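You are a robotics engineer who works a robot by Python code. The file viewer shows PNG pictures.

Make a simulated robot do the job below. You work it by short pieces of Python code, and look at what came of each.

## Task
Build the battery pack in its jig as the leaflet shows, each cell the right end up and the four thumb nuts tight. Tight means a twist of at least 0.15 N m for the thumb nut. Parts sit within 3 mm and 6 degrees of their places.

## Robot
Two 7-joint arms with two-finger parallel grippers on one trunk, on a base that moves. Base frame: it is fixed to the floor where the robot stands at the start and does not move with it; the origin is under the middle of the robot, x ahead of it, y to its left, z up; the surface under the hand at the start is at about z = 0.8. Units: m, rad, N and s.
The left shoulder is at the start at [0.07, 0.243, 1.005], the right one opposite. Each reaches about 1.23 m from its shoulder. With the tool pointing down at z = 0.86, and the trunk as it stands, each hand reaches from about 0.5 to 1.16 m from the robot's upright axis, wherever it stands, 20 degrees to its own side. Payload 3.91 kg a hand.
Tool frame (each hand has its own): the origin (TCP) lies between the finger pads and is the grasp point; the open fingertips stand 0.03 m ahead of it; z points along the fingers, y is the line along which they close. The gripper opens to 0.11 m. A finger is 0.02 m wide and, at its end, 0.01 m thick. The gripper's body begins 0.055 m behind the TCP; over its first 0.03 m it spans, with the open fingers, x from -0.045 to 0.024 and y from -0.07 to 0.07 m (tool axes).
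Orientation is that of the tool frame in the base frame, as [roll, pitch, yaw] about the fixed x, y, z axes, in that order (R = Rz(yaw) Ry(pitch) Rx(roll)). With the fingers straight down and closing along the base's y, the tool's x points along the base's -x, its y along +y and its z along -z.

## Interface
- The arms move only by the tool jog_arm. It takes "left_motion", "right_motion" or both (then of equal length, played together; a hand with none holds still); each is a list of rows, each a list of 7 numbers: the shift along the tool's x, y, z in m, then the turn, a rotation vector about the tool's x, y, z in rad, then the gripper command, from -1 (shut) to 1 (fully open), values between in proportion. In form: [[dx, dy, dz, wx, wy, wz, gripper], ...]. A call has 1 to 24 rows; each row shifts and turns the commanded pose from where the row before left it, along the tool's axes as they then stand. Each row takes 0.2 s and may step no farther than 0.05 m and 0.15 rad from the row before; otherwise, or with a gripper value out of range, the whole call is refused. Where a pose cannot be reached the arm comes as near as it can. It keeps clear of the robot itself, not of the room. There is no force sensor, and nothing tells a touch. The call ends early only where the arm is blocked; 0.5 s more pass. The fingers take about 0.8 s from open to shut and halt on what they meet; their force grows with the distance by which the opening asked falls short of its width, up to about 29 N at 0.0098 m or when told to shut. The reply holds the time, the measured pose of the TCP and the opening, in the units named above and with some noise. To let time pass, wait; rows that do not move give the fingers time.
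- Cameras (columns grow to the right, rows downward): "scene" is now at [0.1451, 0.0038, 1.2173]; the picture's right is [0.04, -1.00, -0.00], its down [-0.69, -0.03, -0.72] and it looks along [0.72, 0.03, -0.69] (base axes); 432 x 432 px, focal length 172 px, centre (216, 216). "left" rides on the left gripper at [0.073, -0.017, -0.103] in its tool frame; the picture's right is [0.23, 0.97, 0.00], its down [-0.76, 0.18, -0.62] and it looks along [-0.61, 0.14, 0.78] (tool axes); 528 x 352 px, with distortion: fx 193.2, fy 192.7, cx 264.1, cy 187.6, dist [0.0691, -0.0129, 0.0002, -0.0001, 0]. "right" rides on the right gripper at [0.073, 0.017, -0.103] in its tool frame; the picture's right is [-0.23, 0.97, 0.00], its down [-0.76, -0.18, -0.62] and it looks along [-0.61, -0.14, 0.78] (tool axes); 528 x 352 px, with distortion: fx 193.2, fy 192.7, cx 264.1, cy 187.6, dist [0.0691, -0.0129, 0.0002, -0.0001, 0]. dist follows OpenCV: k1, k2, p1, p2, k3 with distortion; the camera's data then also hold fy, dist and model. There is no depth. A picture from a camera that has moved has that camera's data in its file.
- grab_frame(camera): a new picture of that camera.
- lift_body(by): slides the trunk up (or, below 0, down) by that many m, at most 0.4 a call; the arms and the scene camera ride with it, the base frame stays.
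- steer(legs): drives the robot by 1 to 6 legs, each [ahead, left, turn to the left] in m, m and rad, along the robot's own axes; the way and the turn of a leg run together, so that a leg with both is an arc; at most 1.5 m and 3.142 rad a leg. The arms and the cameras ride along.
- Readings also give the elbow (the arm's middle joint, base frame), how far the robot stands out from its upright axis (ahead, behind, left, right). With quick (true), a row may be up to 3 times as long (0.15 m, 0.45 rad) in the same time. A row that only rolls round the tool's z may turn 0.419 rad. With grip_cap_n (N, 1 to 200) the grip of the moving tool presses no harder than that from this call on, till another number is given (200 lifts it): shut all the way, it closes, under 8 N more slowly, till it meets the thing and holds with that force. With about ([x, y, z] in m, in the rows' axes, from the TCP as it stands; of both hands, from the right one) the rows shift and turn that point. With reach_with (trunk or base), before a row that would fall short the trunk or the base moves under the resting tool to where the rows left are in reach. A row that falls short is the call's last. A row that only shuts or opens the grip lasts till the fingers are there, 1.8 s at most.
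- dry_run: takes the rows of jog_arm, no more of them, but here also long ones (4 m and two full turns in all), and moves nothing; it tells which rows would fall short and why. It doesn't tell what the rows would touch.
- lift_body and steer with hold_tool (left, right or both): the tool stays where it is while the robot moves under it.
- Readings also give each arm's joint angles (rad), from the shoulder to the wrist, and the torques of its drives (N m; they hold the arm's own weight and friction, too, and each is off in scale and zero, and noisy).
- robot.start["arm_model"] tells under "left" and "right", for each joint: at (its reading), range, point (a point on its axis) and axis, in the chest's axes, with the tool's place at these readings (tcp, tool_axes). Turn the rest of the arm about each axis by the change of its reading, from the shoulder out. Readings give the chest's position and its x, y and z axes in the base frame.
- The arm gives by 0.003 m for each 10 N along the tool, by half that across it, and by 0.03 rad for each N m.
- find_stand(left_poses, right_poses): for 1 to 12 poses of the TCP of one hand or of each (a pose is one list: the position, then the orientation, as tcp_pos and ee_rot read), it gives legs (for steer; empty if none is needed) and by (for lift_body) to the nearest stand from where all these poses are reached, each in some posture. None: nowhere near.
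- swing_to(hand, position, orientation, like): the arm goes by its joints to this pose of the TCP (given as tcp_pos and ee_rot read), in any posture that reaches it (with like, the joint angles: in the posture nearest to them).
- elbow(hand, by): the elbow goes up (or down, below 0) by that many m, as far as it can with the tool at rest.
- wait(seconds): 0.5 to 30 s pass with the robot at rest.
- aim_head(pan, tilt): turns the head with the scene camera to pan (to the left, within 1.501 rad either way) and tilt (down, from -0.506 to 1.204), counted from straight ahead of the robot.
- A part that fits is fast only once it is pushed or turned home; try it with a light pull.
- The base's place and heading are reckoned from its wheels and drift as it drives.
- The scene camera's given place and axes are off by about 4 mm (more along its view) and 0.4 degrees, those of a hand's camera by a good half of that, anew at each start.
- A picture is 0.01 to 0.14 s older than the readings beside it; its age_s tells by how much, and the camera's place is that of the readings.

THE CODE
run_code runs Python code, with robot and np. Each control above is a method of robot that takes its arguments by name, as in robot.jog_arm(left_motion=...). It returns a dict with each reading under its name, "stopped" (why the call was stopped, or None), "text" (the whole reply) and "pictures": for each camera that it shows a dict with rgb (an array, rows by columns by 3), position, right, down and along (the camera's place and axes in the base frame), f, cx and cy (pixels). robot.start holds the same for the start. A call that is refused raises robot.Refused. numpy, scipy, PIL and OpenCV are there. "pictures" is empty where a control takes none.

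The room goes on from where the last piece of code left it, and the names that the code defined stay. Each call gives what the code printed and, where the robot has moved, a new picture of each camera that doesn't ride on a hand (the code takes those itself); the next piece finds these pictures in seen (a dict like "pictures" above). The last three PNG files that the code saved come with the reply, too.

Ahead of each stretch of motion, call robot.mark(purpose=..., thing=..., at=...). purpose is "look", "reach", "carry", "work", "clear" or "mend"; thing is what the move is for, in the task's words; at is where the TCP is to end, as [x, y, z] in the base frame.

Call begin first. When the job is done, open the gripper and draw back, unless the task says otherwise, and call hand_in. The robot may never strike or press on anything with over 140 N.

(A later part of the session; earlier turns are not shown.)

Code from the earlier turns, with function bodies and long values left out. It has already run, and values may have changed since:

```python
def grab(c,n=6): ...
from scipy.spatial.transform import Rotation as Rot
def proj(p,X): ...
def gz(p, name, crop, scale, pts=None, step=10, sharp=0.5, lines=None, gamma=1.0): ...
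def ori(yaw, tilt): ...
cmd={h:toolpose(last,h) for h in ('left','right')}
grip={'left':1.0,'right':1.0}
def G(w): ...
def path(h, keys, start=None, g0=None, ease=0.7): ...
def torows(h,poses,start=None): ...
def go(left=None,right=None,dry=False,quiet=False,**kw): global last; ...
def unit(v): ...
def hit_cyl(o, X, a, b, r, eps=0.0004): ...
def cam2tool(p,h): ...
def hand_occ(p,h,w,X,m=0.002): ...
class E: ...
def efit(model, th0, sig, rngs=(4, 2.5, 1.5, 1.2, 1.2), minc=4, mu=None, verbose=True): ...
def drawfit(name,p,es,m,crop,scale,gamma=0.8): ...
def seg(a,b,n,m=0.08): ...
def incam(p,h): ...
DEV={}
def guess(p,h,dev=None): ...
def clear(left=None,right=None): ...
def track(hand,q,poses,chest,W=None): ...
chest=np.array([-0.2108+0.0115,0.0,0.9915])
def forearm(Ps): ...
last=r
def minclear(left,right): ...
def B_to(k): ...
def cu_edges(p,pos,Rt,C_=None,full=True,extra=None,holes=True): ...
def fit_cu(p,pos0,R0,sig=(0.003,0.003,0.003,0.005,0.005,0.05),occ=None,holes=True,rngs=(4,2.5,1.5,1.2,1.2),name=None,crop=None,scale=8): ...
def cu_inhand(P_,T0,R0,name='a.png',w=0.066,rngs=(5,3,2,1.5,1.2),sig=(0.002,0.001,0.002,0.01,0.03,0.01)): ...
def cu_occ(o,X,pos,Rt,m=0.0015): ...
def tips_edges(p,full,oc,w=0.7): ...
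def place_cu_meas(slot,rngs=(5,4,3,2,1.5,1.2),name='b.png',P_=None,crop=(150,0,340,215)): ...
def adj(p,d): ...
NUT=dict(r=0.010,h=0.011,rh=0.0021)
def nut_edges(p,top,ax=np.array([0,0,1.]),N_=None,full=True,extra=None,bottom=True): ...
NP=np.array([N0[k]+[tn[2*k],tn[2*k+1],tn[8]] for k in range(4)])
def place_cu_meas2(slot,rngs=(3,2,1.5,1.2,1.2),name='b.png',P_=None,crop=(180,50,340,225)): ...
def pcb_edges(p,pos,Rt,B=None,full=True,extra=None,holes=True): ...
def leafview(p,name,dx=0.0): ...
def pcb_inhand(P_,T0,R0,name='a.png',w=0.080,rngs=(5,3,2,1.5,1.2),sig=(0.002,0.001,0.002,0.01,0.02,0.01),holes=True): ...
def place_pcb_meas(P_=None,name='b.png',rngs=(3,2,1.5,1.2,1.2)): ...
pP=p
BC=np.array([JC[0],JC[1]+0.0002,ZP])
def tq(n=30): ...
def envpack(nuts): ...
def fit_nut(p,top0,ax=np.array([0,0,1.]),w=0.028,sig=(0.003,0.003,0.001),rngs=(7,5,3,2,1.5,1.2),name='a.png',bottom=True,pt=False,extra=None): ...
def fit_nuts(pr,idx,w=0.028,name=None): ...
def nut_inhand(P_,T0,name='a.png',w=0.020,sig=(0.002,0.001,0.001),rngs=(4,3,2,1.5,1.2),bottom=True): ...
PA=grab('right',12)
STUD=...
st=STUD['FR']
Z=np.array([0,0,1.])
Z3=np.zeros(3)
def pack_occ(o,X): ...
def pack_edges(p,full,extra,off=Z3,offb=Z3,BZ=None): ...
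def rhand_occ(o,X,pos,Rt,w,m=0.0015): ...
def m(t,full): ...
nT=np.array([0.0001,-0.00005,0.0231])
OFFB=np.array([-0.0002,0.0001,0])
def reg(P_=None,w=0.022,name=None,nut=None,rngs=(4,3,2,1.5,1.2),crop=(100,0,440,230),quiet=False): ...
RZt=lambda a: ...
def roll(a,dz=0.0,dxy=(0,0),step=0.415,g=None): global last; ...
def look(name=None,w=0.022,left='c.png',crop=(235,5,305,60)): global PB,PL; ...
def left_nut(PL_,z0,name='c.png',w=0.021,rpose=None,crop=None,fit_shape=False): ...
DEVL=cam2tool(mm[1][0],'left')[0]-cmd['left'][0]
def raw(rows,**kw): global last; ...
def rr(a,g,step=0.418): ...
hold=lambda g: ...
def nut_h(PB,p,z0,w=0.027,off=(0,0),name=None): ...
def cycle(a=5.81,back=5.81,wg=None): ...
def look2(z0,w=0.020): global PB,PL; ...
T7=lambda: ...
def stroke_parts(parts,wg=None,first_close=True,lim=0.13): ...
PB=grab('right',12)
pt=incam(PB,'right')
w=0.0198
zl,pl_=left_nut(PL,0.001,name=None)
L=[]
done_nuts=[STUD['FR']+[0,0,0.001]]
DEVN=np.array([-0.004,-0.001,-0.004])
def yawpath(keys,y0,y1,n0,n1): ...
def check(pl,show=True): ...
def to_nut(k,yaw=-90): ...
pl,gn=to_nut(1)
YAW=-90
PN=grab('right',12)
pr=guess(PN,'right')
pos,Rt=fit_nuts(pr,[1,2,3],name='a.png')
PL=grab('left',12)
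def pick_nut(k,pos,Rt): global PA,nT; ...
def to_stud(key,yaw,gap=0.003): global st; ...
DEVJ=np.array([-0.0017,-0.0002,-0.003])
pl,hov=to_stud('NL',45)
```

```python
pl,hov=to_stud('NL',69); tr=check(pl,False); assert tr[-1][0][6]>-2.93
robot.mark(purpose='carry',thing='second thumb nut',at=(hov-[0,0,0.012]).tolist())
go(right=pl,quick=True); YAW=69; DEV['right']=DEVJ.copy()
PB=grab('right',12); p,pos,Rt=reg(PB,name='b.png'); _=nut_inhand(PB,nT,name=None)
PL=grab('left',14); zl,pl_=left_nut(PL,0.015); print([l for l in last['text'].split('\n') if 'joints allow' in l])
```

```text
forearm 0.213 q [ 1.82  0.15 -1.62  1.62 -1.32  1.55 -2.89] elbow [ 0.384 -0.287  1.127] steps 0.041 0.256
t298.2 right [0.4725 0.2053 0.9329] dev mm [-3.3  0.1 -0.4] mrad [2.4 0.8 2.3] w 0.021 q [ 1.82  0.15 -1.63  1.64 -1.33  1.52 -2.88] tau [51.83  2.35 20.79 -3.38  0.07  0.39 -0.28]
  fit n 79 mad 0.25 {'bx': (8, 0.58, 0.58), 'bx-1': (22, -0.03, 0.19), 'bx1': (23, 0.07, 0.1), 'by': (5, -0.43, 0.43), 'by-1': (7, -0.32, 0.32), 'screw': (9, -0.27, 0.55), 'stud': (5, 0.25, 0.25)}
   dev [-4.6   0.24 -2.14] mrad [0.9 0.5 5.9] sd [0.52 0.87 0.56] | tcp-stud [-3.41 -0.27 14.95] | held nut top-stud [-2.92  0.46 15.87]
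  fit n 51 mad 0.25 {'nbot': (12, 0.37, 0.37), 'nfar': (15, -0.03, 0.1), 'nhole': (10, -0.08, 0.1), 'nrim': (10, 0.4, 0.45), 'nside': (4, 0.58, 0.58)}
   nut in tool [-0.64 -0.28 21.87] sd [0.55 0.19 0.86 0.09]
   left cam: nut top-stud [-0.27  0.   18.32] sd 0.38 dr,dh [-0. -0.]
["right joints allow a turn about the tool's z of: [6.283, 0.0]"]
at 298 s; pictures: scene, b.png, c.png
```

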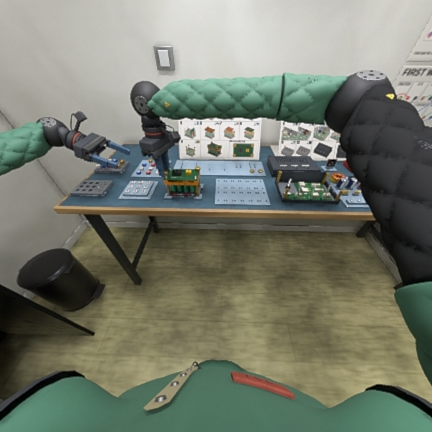

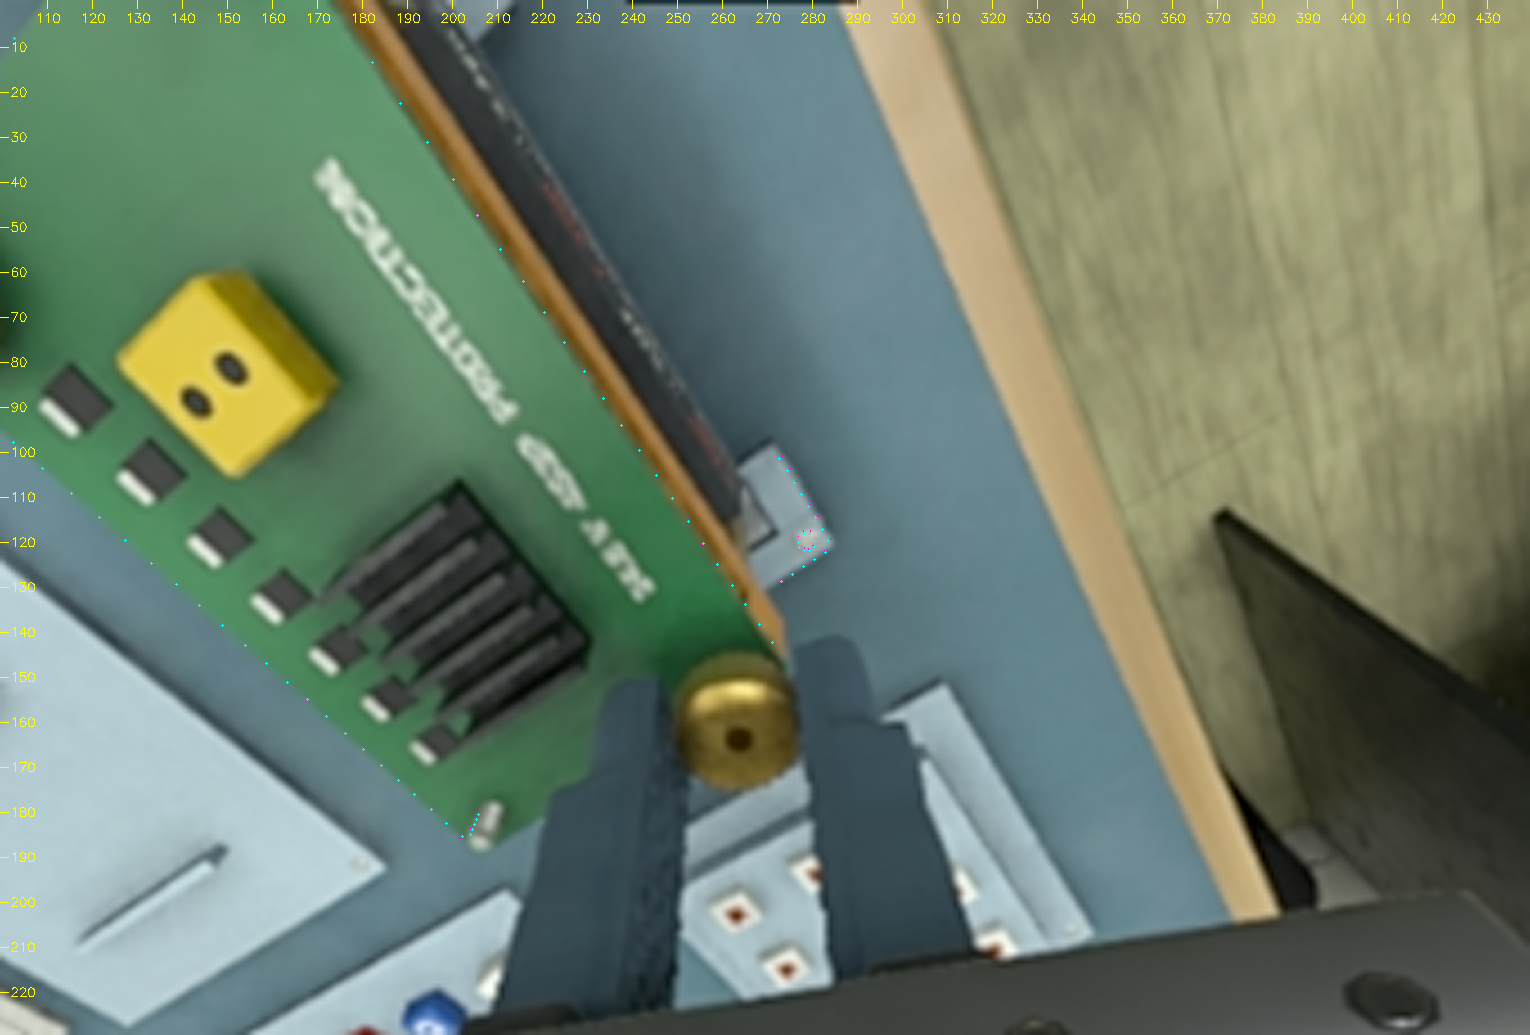

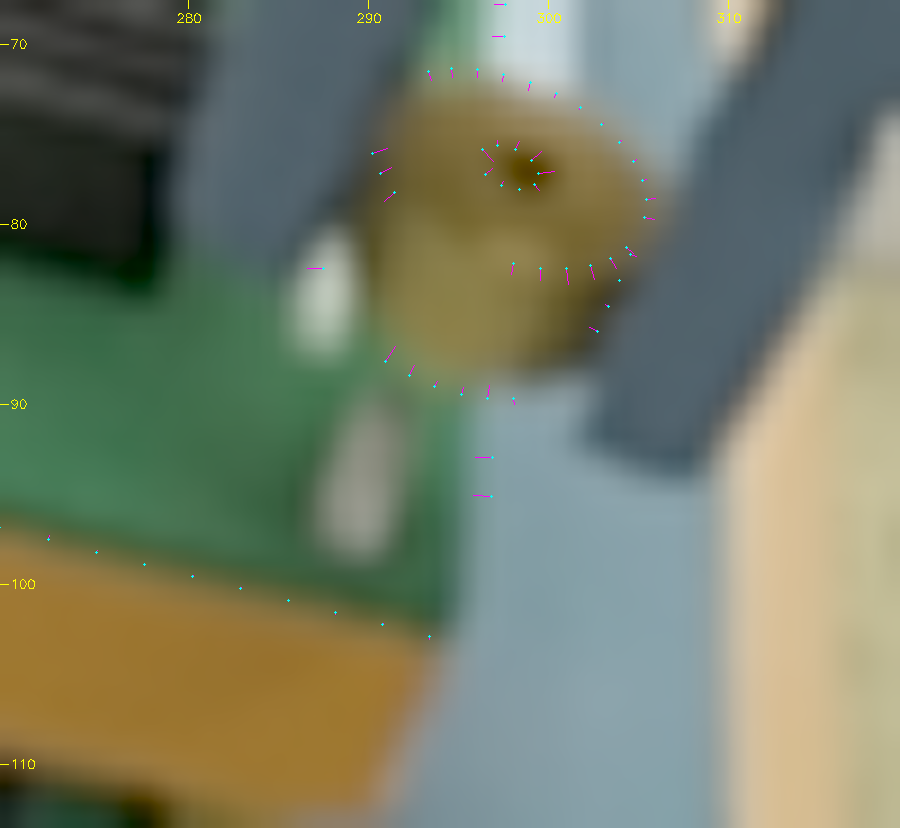

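```python
CHP=dict(x0=0.022,x1=0.028,hy=0.003,y0=0.036,dy=0.012,h=0.0015)
def chip_edges(p,full,extra,Q=None,offb=None):
    Q=Q or CHP;o=p['position'];es=[];c=BC+(OFFB if offb is None else offb)
    for i in range(7):
        y=Q['y0']-Q['dy']*i
        for s in (1,-1):
            z=0 if s*(o[1]-c[1]-y)>Q['hy'] else Q['h']
            X,T=seg(c+[Q['x0'],y+s*Q['hy'],z],c+[Q['x1'],y+s*Q['hy'],z],3,0.25); es.append(E(X,T,(0,s,0),np.array([0,1.,0]),tag='chy',w=0.8))
        z=0 if (o[0]-c[0])<Q['x0'] else Q['h']
        X,T=seg(c+[Q['x0'],y-Q['hy'],z],c+[Q['x0'],y+Q['hy'],z],3,0.25); es.append(E(X,T,(-1,0,0),np.array([0,1.,0]),tag='chx',w=0.8))
    if full:
        for e in es: e.vis=e.vis&~pack_occ(o,e.X)&~extra(e.X)
    return es
dn=done_nuts; done_nuts=[]
def m(t,full):
    Q=dict(CHP,x0=CHP['x0']+t[0],hy=CHP['hy']+t[1],y0=CHP['y0']+t[2],dy=CHP['dy']+t[3],h=CHP['h']+t[4])
    return [(pP,chip_edges(pP,full,lambda X:np.zeros(len(X),bool),Q,offb=np.array([-0.00005,0.00016,0])))]
t,sd,M=efit(m,np.zeros(5),[0.001,0.001,0.001,0.0003,0.001],rngs=(3,2,1.5,1.2)); print(t*1000,sd*1000)
drawfit('a.png',pP,m(t,True)[0][1],M[0],(270,85,325,205),10)
CHP=dict(CHP,x0=CHP['x0']+t[0],hy=CHP['hy']+t[1],y0=CHP['y0']+t[2],dy=CHP['dy']+t[3],h=CHP['h']+t[4]); done_nuts=dn
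_pack_edges=pack_edges
def pack_edges(p,full,extra,off=Z3,offb=Z3):
    es=_pack_edges(p,full,extra,off,offb)
    if np.linalg.norm(p['position']-BC)<0.22: es+=chip_edges(p,full,extra,offb=offb)
    return es
p,pos,Rt=reg(PB,name='b.png',crop=(60,0,400,230))
```

```text
fit n 63 mad 0.05 {'chx': (21, -0.0, 0.04), 'chy': (42, 0.01, 0.06)}
[ 0.0583  0.3402  0.0876  0.0014 -0.0742] [0.1426 0.2179 0.204  0.0571 0.7039]
  fit n 123 mad 0.21 {'bx': (8, 0.64, 0.64), 'bx-1': (22, 0.01, 0.24), 'bx1': (23, 0.2, 0.2), 'by': (5, -0.3, 0.3), 'by-1': (7, -0.38, 0.38), 'chx': (12, -0.03, 0.04), 'chy': (32, 0.15, 0.15), 'screw': (9, -0.21, 0.45), 'stud': (5, 0.16, 0.23)}
   dev [-4.66  0.35 -1.91] mrad [0.7 0.6 5.7] sd [0.53 0.74 0.49] | tcp-stud [-3.47 -0.16 15.18] | held nut top-stud [-2.98  0.57 16.1 ]
at 298 s; pictures: a.png, b.png
```

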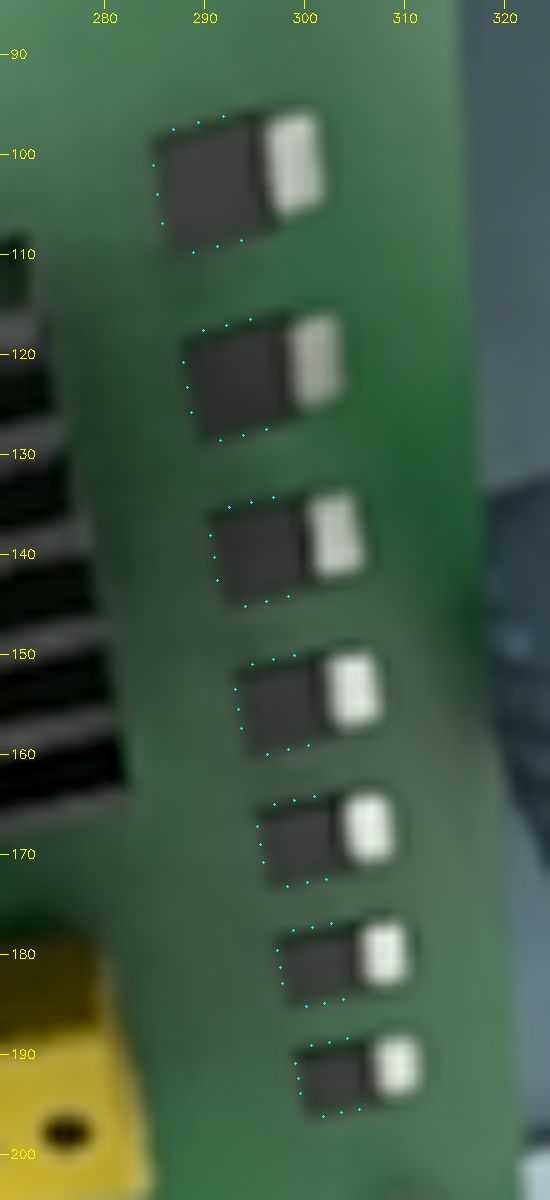

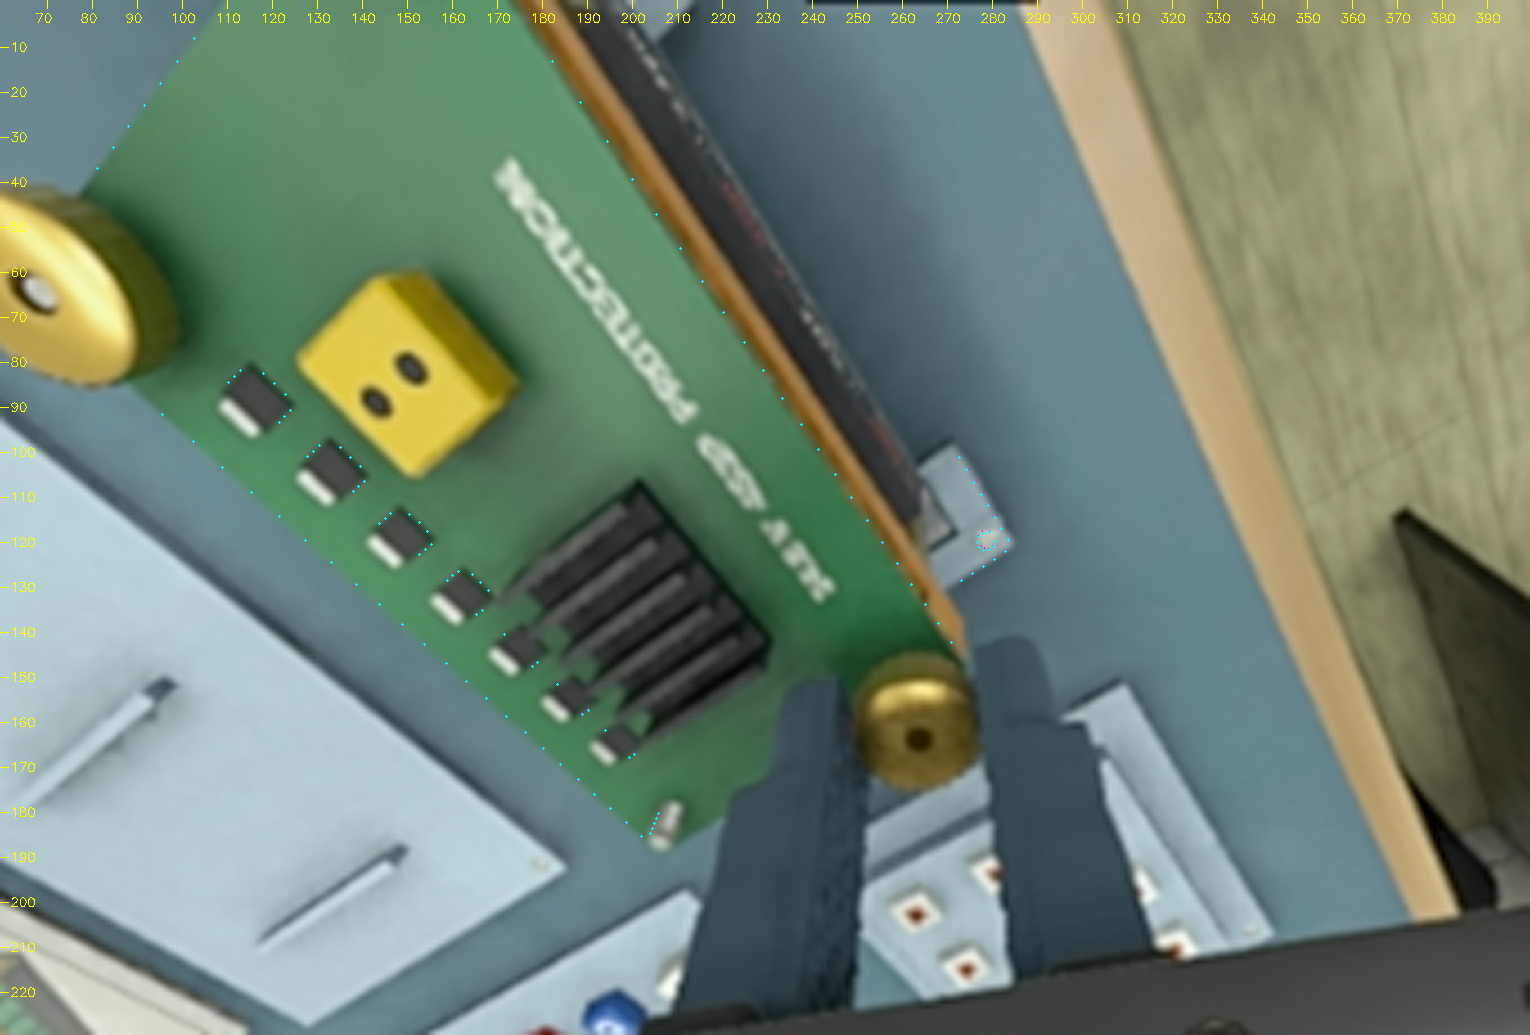

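```python
p0_,R0_=cmd['right']
go(right=[(2,p0_+[0.0025,-0.0003,-0.0025],None,None)])
PB=grab('right',12); p,pos,Rt=reg(PB,quiet=True)
PL=grab('left',14); zl,pl_=left_nut(PL,0.0135)
```

```text
t298.8 right [0.4761 0.206  0.93  ] dev mm [-2.2  1.1 -0.8] mrad [2.4 0.8 0.3] w 0.021 q [ 1.82  0.15 -1.63  1.63 -1.33  1.52 -2.88] tau [53.64  1.6  21.23 -3.56  0.07  0.35 -0.31]
   dev [-4.53  0.36 -2.4 ] mrad [-0.1  0.1  5.8] sd [0.52 0.73 0.48] | tcp-stud [-0.83 -0.47 12.18] | held nut top-stud [-0.33  0.26 13.1 ]
   left cam: nut top-stud [ 0.11 -0.01 15.83] sd 0.34 dr,dh [-0. -0.]
at 299 s; pictures: scene, c.png
```

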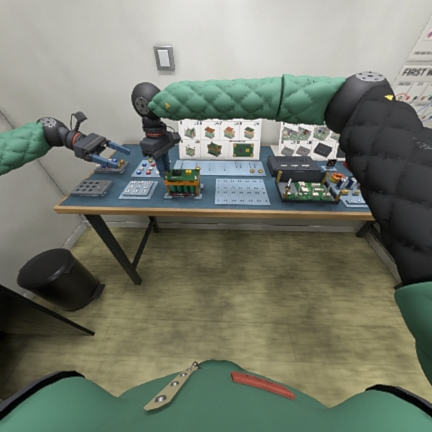

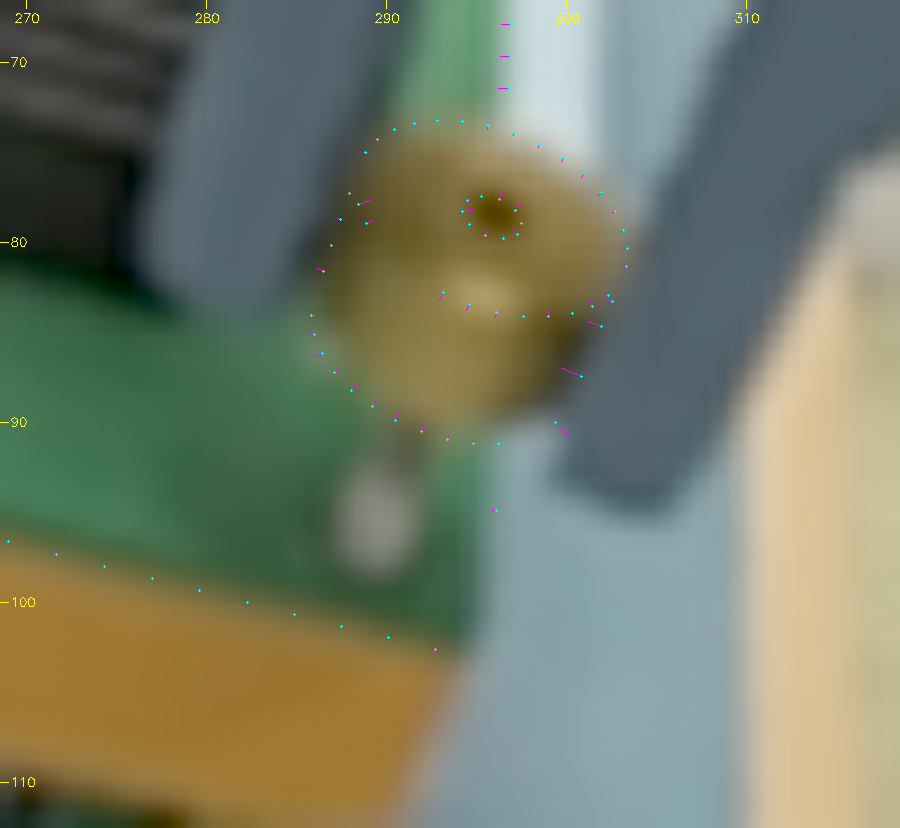

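```python
def joint(PB,PL,w=0.021,show=True):
    global nT
    pR0=guess(PB,'right'); pL0=guess(PL,'left',DEVL)
    def m(t,full):
        pr=adj(pR0,t[:6]);pl_=adj(pL0,t[6:12]);pos,Rt=cam2tool(pr,'right');top=pos+Rt@(nT+t[12:15]);N_=dict(NUT,r=NUT['r']+t[15],h=NUT['h']+t[16]);offb=OFFB+np.r_[t[17:19],0]
        ocn=lambda o:(lambda X:hit_cyl(o,X,top-Z*0.012,top,0.012))
        er=pack_edges(pr,full,lambda X:hand_occ(pr,'right',w+0.002,X)|ocn(pr['position'])(X),offb=offb)+nut_edges(pr,top,Z,N_,full,lambda X:hand_occ(pr,'right',w+0.002,X,0.001))
        oL=pl_['position']
        el=[e for e in pack_edges(pl_,full,lambda X:rhand_occ(oL,X,pos,Rt,w+0.001)|ocn(oL)(X)|hand_occ(pl_,'left',0.096,X),offb=offb) if e.tag!='stud']
        for e in nut_edges(pl_,top,Z,N_,full,lambda X:rhand_occ(oL,X,pos,Rt,w+0.003)):
            if e.tag=='nbot': e.ch=np.broadcast_to(np.array([1.,0,-0.5]),e.ch.shape); e.w=0.3
            e.tag='L'+e.tag; el.append(e)
        return [(pr,er),(pl_,el)]
    t,sd,M=efit(m,np.zeros(19),[0.003]*3+[0.004]*3+[0.002]*3+[0.004]*3+[0.002,0.0005,0.002]+[0.0002,0.0005]+[0.0002]*2,rngs=(3,3,2,1.5,1.2,1.2),minc=3,verbose=show)
    mm=m(t,True);pos,Rt=cam2tool(mm[0][0],'right');nT=nT+t[12:15];top=pos+Rt@nT;DEV['right']=pos-cmd['right'][0]
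    print('   joint: dev',np.round(DEV['right']*1000,2),'nT',np.round(nT*1000,2),'dr,dh',np.round(t[15:17]*1000,2),'top-stud',np.round((top-st)*1000,2),'left',np.round(t[6:12]*1000,1))
    if show:
        u=proj(mm[1][0],st); drawfit('c.png',mm[1][0],mm[1][1],M[1],(215,10,325,150),9)
    return top-st
e=joint(PB,PL)
```

```text
fit n 331 mad 0.24 {'Lnbot': (12, -0.19, 0.36), 'Lnfar': (16, -0.18, 0.21), 'Lnhole': (10, 0.11, 0.34), 'Lnrim': (10, -0.16, 0.32), 'Lnside': (6, 0.35, 0.56), 'bx': (24, 0.22, 0.22), 'bx-1': (33, -0.03, 0.31), 'bx1': (47, 0.15, 0.27), 'by': (21, 0.7, 0.7), 'by-1': (8, -0.36, 0.36), 'by1': (20, -0.0, 0.13), 'chx': (12, 0.0, 0.03), 'chy': (32, 0.09, 0.13), 'nbot': (14, 0.36, 0.42), 'nfar': (16, -0.06, 0.12), 'nhole': (10, -0.04, 0.12), 'nrim': (9, 0.44, 0.44), 'nside': (5, 0.25, 0.47), 'screw': (21, -0.13, 0.41), 'stud': (5, 0.4, 0.4)}
   joint: dev [-4.2   0.44 -2.23] nT [ 0.39 -0.13 20.03] dr,dh [-0.06  0.05] top-stud [-0.54 -0.77 15.32] left [-1.2  0.7  0.6 -2.6 -1.8  0.9]
at 299 s; pictures: c.png
```

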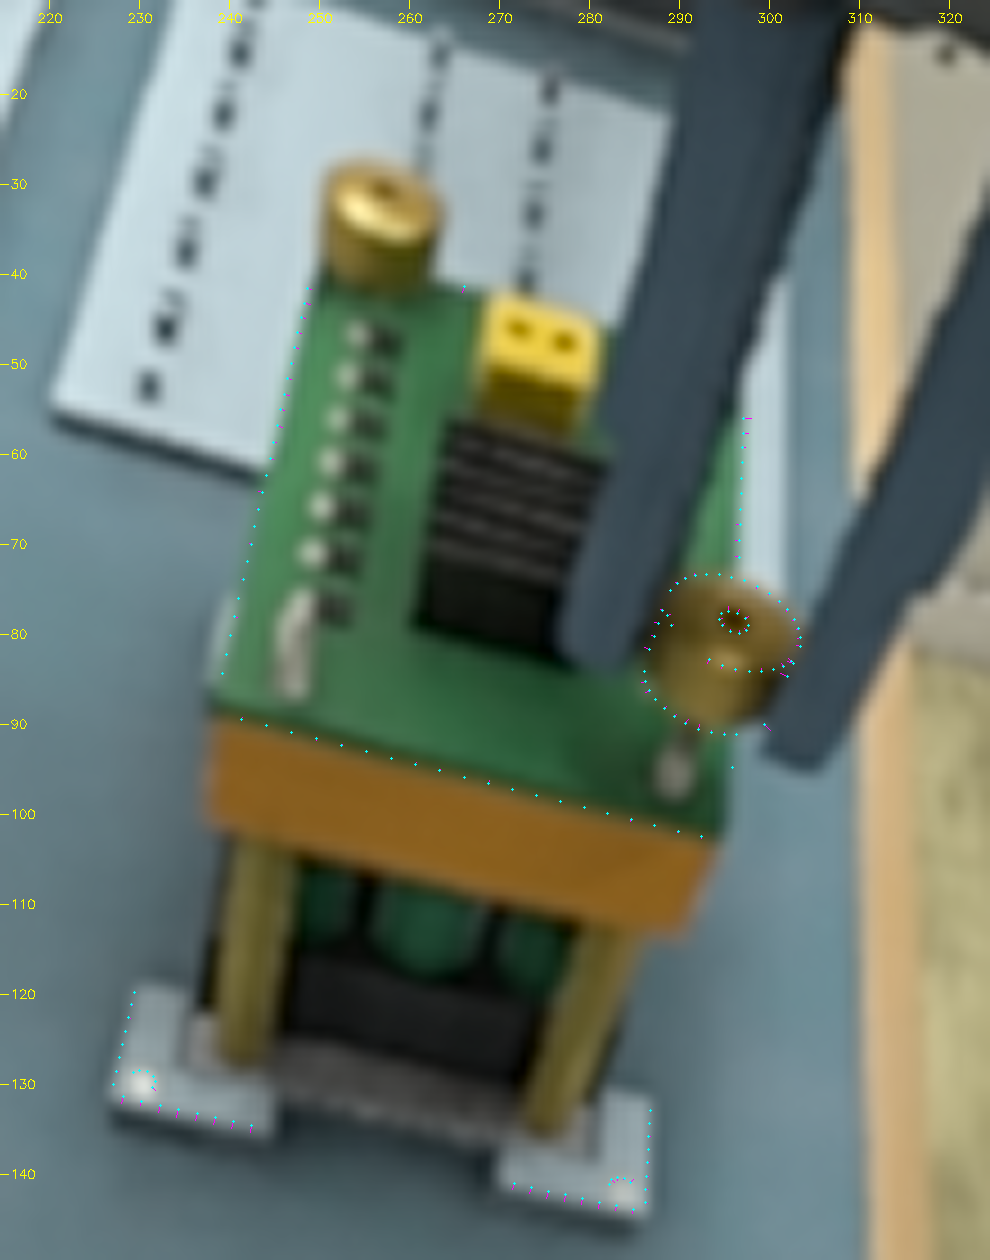

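```python
nT=nT*0.7+0.3*np.array([-0.0008596,-0.0002,0.0220886])
p0_,R0_=cmd['right']
go(right=[(1,p0_+[0.0003,0.0003,-0.002],None,None),(3,p0_+[0.0003,0.0003,-0.0085],None,None)])
if last['right_joint torques'][0]>49.5:
    go(right=[(2,p0_+[0.0003,0.0003,-0.0128],None,None)])
PB=grab('right',12); p,pos,Rt=reg(PB,quiet=True)
PL=grab('left',14); zl,pl_=left_nut(PL,0.004)
```

```text
t299.8 right [0.4771 0.2063 0.9207] dev mm [-1.5  1.1 -1.6] mrad [2.4 0.8 0.3] w 0.021 q [ 1.81  0.15 -1.64  1.63 -1.34  1.52 -2.88] tau [52.92  2.73 20.19 -4.22 -0.16  0.66 -0.28]
t300.4 right [0.4769 0.2066 0.9205] dev mm [-1.7  1.4  2.5] mrad [3.4 0.4 0.3] w 0.021 q [ 1.81  0.15 -1.64  1.63 -1.35  1.52 -2.88] tau [49.69  3.05 18.55 -3.26 -0.17  0.75 -0.34]
   dev [-4.17  0.85 -0.26] mrad [ 0.8 -0.8  5.9] sd [0.47 0.69 0.48] | tcp-stud [-0.15  0.34  1.53] | held nut top-stud [-0.01  0.27  3.88]
   left cam: nut top-stud [ 0.17 -0.01  5.17] sd 0.35 dr,dh [-0. -0.]
at 300 s; pictures: scene, c.png
```

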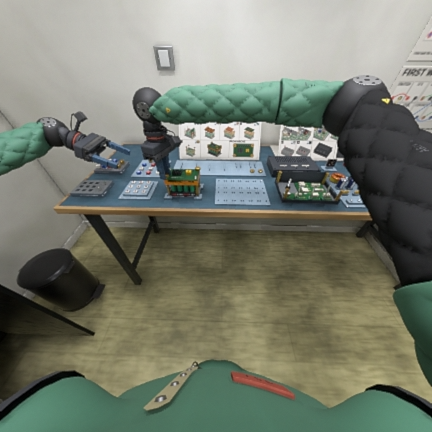

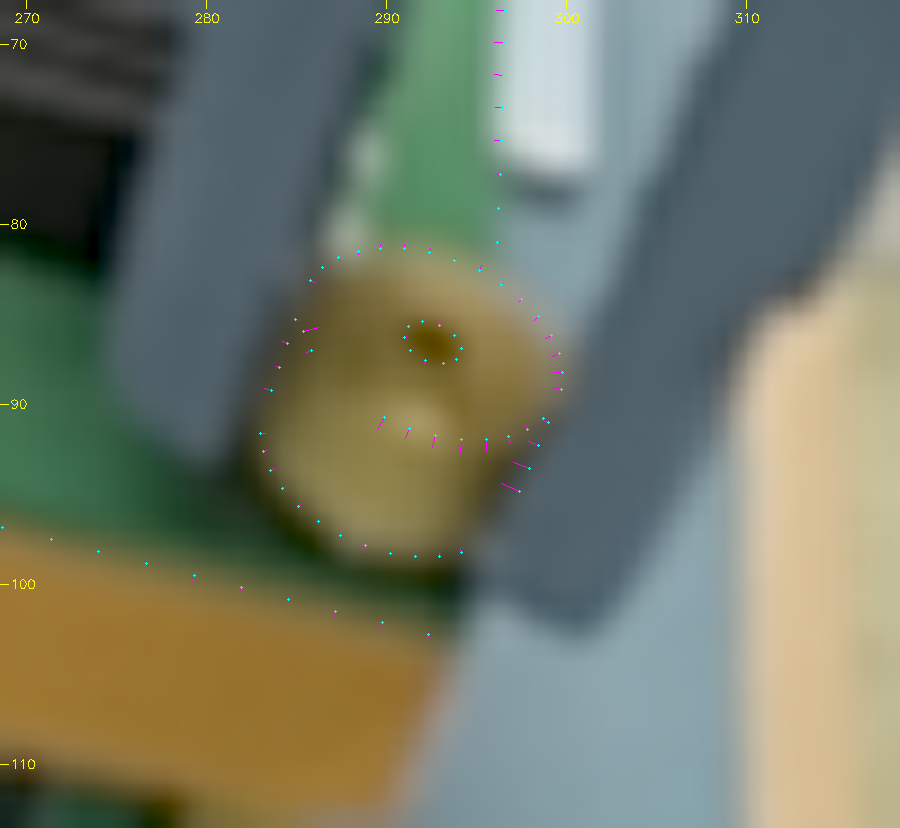

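```python
p0_,R0_=cmd['right']
print(minclear(None,[(p0_,R0_@RZt(a),G(0.020)) for a in np.arange(0.1,6.2,0.1)]))
robot.mark(purpose='work',thing='second thumb nut',at=p0_.tolist())
raw(rr(6.1,-1)); YAW-=np.degrees(6.1)
zr,zl=look2(0.003); print([l for l in last['text'].split('\n') if 'right joints allow' in l])
```

```text
{'Lbody': 238, 'Lfing': 153, 'Rbody': 76, 'Rfing': 3, 'LR': 65}
t303.9 right [0.4755 0.207  0.9179] dev mm [-3.1  1.8 -0.1] mrad [6.1 5.6 0.1] w 0.021 q [ 2.42 -0.15 -2.39  1.63 -0.48  0.91  2.73] tau [ 43.3   16.09   4.29 -12.77  -0.83   0.65  -0.36]
   dev [-4.13  0.93 -1.39] mrad [0.6 0.4 7.8] sd [0.5  0.68 0.44] | tcp-stud [-0.13  0.42  0.4 ] | held nut top-stud [0.02 0.38 2.75]
  fit n 36 mad 0.21 {'nfar': (15, -0.09, 0.14), 'nhole': (8, -0.16, 0.27), 'nrim': (9, 0.1, 0.11), 'nside': (4, 0.24, 0.24)}
   right cam: nut top-stud [-0.15  0.08  3.81]
   left cam: nut top-stud [ 0.09 -0.01  4.3 ] sd 0.33 dr,dh [-0. -0.]
   elbow [0.2244, -0.1368, 1.3909]
["right joints allow a turn about the tool's z of: [0.349, -6.109]"]
at 304 s; pictures: scene, c.png, a.png
```

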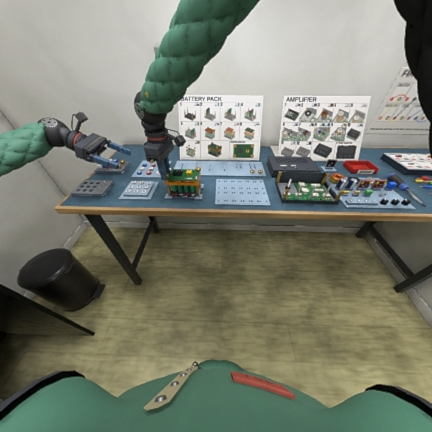

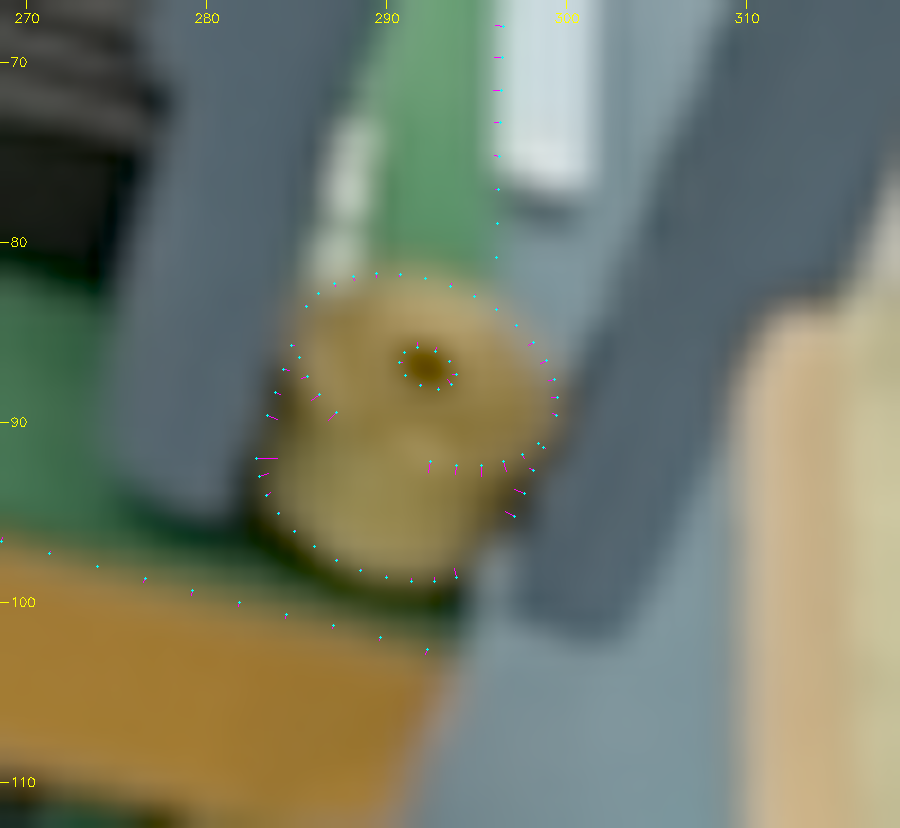

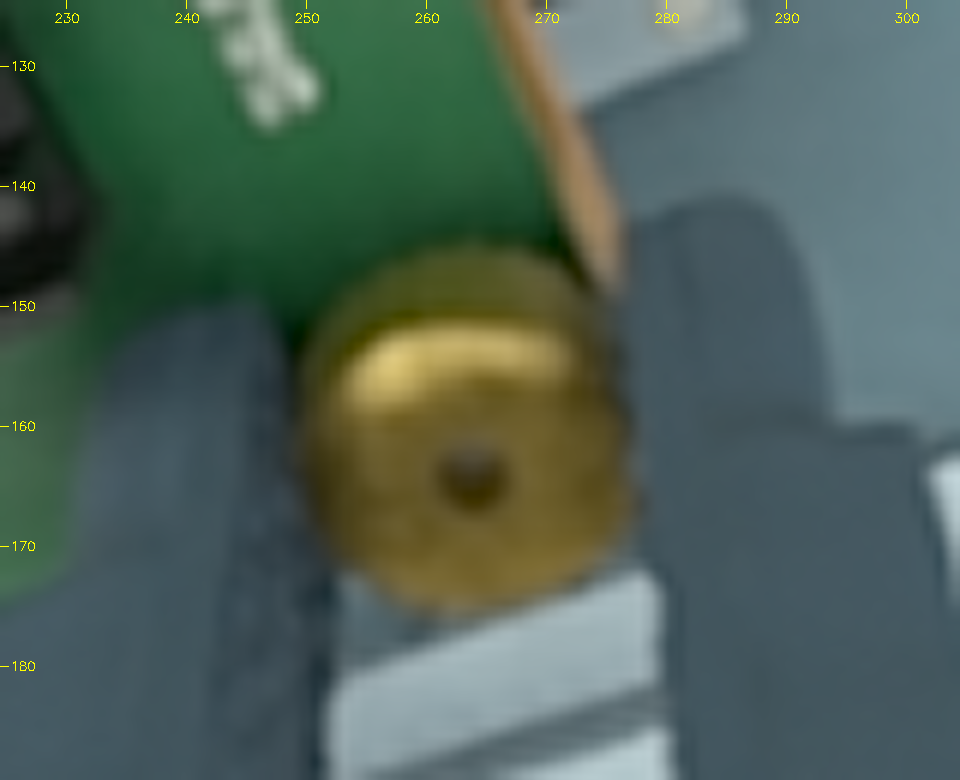

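```python
def ret_lift(a,wo,lift=0.014,dz=0.0,dxy=(0,0)):
    global YAW
    p0_,R0_=cmd['right'];n=int(np.ceil(a/0.42));pl=[(p0_,R0_,wo)]
    for i in range(1,n+1): pl.append((p0_+Z*lift*min(1,i/2),R0_@RZt(-a*i/n),wo))
    d=np.r_[dxy,dz]; pl+=[(p0_+d+Z*lift*0.45,pl[-1][1],wo),(p0_+d,pl[-1][1],wo)]
    raw(hold(wo)); go(right=pl[1:],quick=True); YAW+=np.degrees(a)
def stroke(a,g=-1):
    global YAW
    raw(hold(g)+rr(a,g)); YAW-=np.degrees(a)
ret_lift(np.radians(72-YAW),G(0.0255),dz=0.0008,dxy=(0.0003,0))
PB=grab('right',10); p,pos,Rt=reg(PB,w=0.0255,nut=st+[0,0,0.003],quiet=True); gz(PB,'a.png',(205,115,305,190),12,gamma=0.7)
PL=grab('left',14); zl,_=left_nut(PL,0.004,w=0.0255)
```

```text
t304.7 right [0.476  0.2054 0.9178] dev mm [-2.6  0.2 -0.2] mrad [ 6.6 -2.8  0.1] w 0.0257 q [ 2.43 -0.15 -2.39  1.64 -0.48  0.9   2.74] tau [ 43.9   13.53   8.17 -11.54   0.04   0.42  -0.35]
t308.5 right [0.4777 0.2072 0.9171] dev mm [-1.2  2.  -1.7] mrad [4.9 2.2 6. ] w 0.0257 q [ 1.79  0.15 -1.62  1.63 -1.36  1.53 -2.94] tau [53.06  2.15 20.9  -3.15  0.08  0.4  -0.26]
   dev [-3.11  0.53 -2.  ] mrad [ 0.2 -0.6  6.9] sd [0.5  0.69 0.46] | tcp-stud [1.21 0.   0.59] | held nut top-stud [ 1.35 -0.05  2.94]
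   left cam: nut top-stud [ 0.07 -0.    4.38] sd 0.34 dr,dh [-0. -0.]
at 309 s; pictures: scene, a.png, c.png
```

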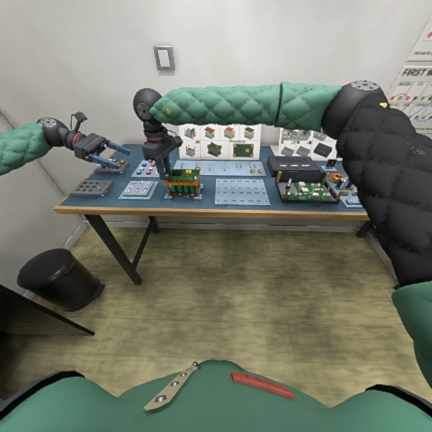

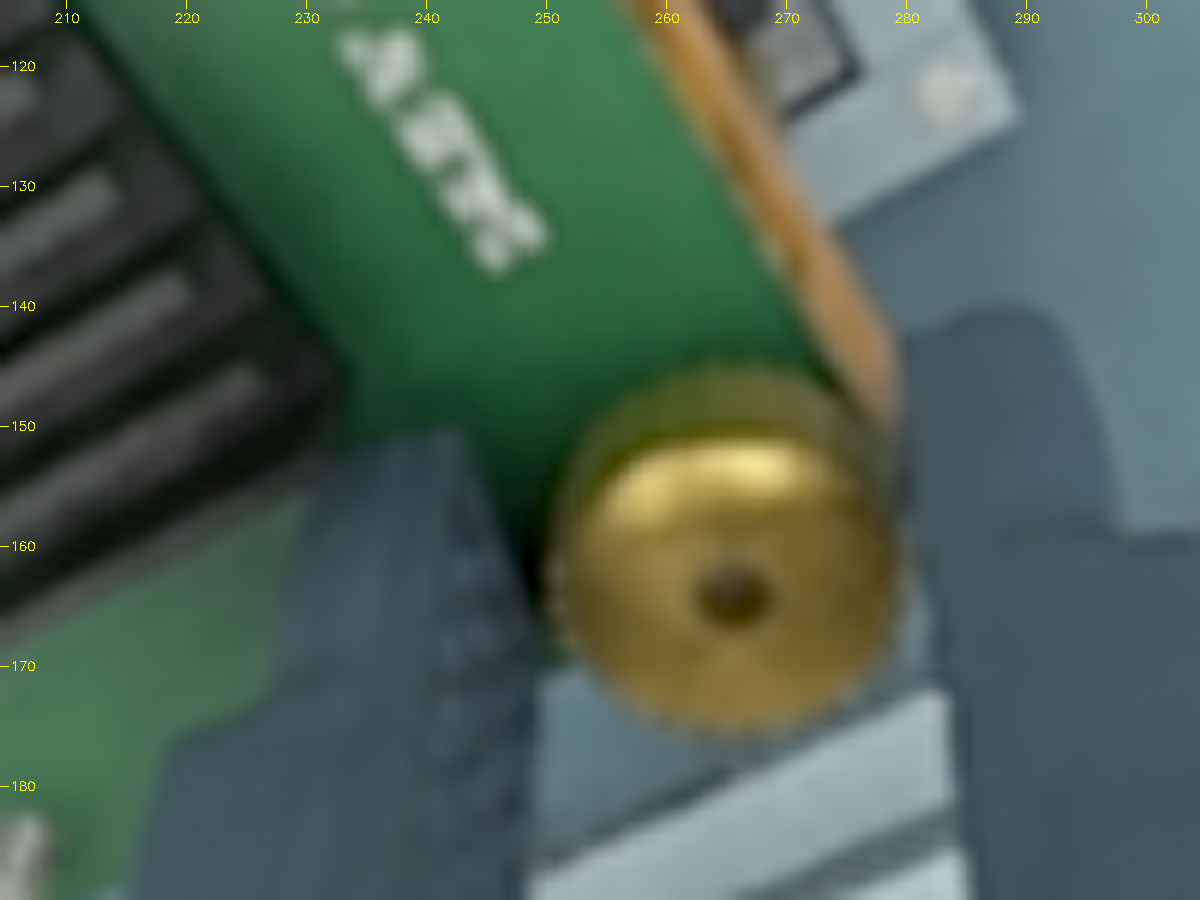

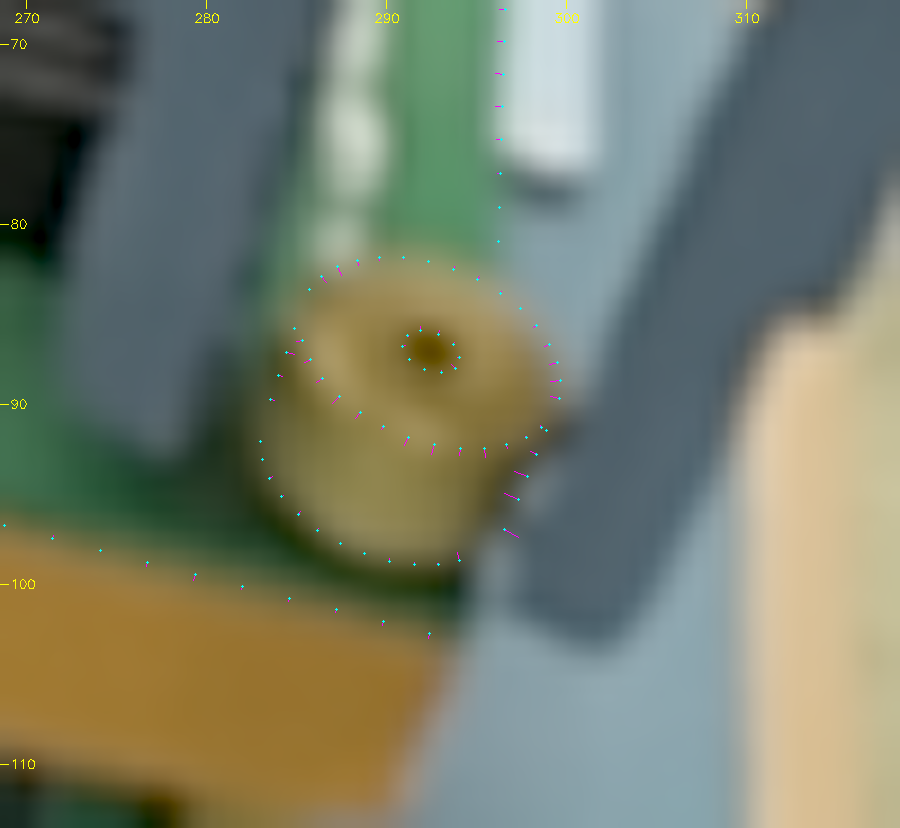

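```python
A=np.radians(352)
R0_=cmd['right'][1]; v=R0_.T@np.array([-0.0009,0,0])
raw([[v[0],v[1],v[2],0,0,0,G(0.0255)]]+hold(-1)+rr(A,-1)); YAW-=352
zr,zl=look2(0.0025)
ret_lift(A,G(0.0255))
PB=grab('right',10); p,pos,Rt=reg(PB,w=0.0255,nut=st+[0,0,0.003],quiet=True)
assert np.linalg.norm((pos-st)[:2])<0.0015 and pos[2]-st[2]-0.023<0.002
stroke(A); zr,zl=look2(0.002)
```

```text
t312.6 right [0.4756 0.2071 0.9171] dev mm [-2.4  1.9 -1.7] mrad [ 6.7  3.5 -1.7] w 0.0193 q [ 2.39 -0.12 -2.35  1.63 -0.55  0.93  2.78] tau [ 47.06  15.97   7.63 -12.65  -0.45   1.09  -0.28]
   dev [-3.59  1.25 -3.24] mrad [2.7 1.4 4.3] sd [0.49 0.66 0.44] | tcp-stud [-0.22  0.78 -0.65] | held nut top-stud [-0.07  0.74  1.7 ]
  fit n 38 mad 0.24 {'nfar': (15, -0.08, 0.12), 'nhole': (10, -0.08, 0.29), 'nrim': (9, 0.2, 0.2), 'nside': (4, -0.07, 0.07)}
   right cam: nut top-stud [-0.21  0.1   2.75]
   left cam: nut top-stud [ 0.03 -0.01  3.79] sd 0.33 dr,dh [-0. -0.]
   elbow [0.2326, -0.1531, 1.3803]
t313.3 right [0.4767 0.2076 0.9195] dev mm [-1.3  2.4  0.7] mrad [ 3.1  0.1 -1.7] w 0.0255 q [ 2.4  -0.12 -2.35  1.63 -0.55  0.93  2.78] tau [ 44.03  12.78   9.85 -11.6    0.03   0.57  -0.32]
t317.1 right [0.4772 0.2066 0.918 ] dev mm [-0.8  1.4 -0.8] mrad [8.4 0.  2. ] w 0.0255 q [ 1.78  0.15 -1.61  1.63 -1.38  1.54 -2.93] tau [53.39  1.35 20.55 -3.35  0.18  0.5  -0.32]
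   dev [-2.68  1.31 -2.6 ] mrad [ 1.3 -1.   6.6] sd [0.48 0.68 0.45] | tcp-stud [ 0.75  0.81 -0.01] | held nut top-stud [0.89 0.74 2.34]
t321.7 right [0.4753 0.2079 0.9175] dev mm [-2.7  2.7 -1.3] mrad [6.2 0.5 4.3] w 0.0192 q [ 2.36 -0.09 -2.3   1.64 -0.63  0.96  2.83] tau [ 49.17  14.11  13.28 -13.63   0.2    0.4   -0.34]
   dev [-3.68  0.52 -3.26] mrad [0.2 0.9 6.6] sd [0.5  0.68 0.45] | tcp-stud [-0.3  -0.   -0.67] | held nut top-stud [-0.15 -0.04  1.68]
  fit n 35 mad 0.17 {'nfar': (15, -0.1, 0.13), 'nhole': (7, -0.41, 0.41), 'nrim': (9, 0.13, 0.17), 'nside': (4, 0.09, 0.12)}
   right cam: nut top-stud [-0.15  0.07  2.13]
   left cam: nut top-stud [ 0.05 -0.01  3.02] sd 0.34 dr,dh [-0. -0.]
   elbow [0.2494, -0.1758, 1.3708]
at 322 s; pictures: scene, c.png, a.png
```

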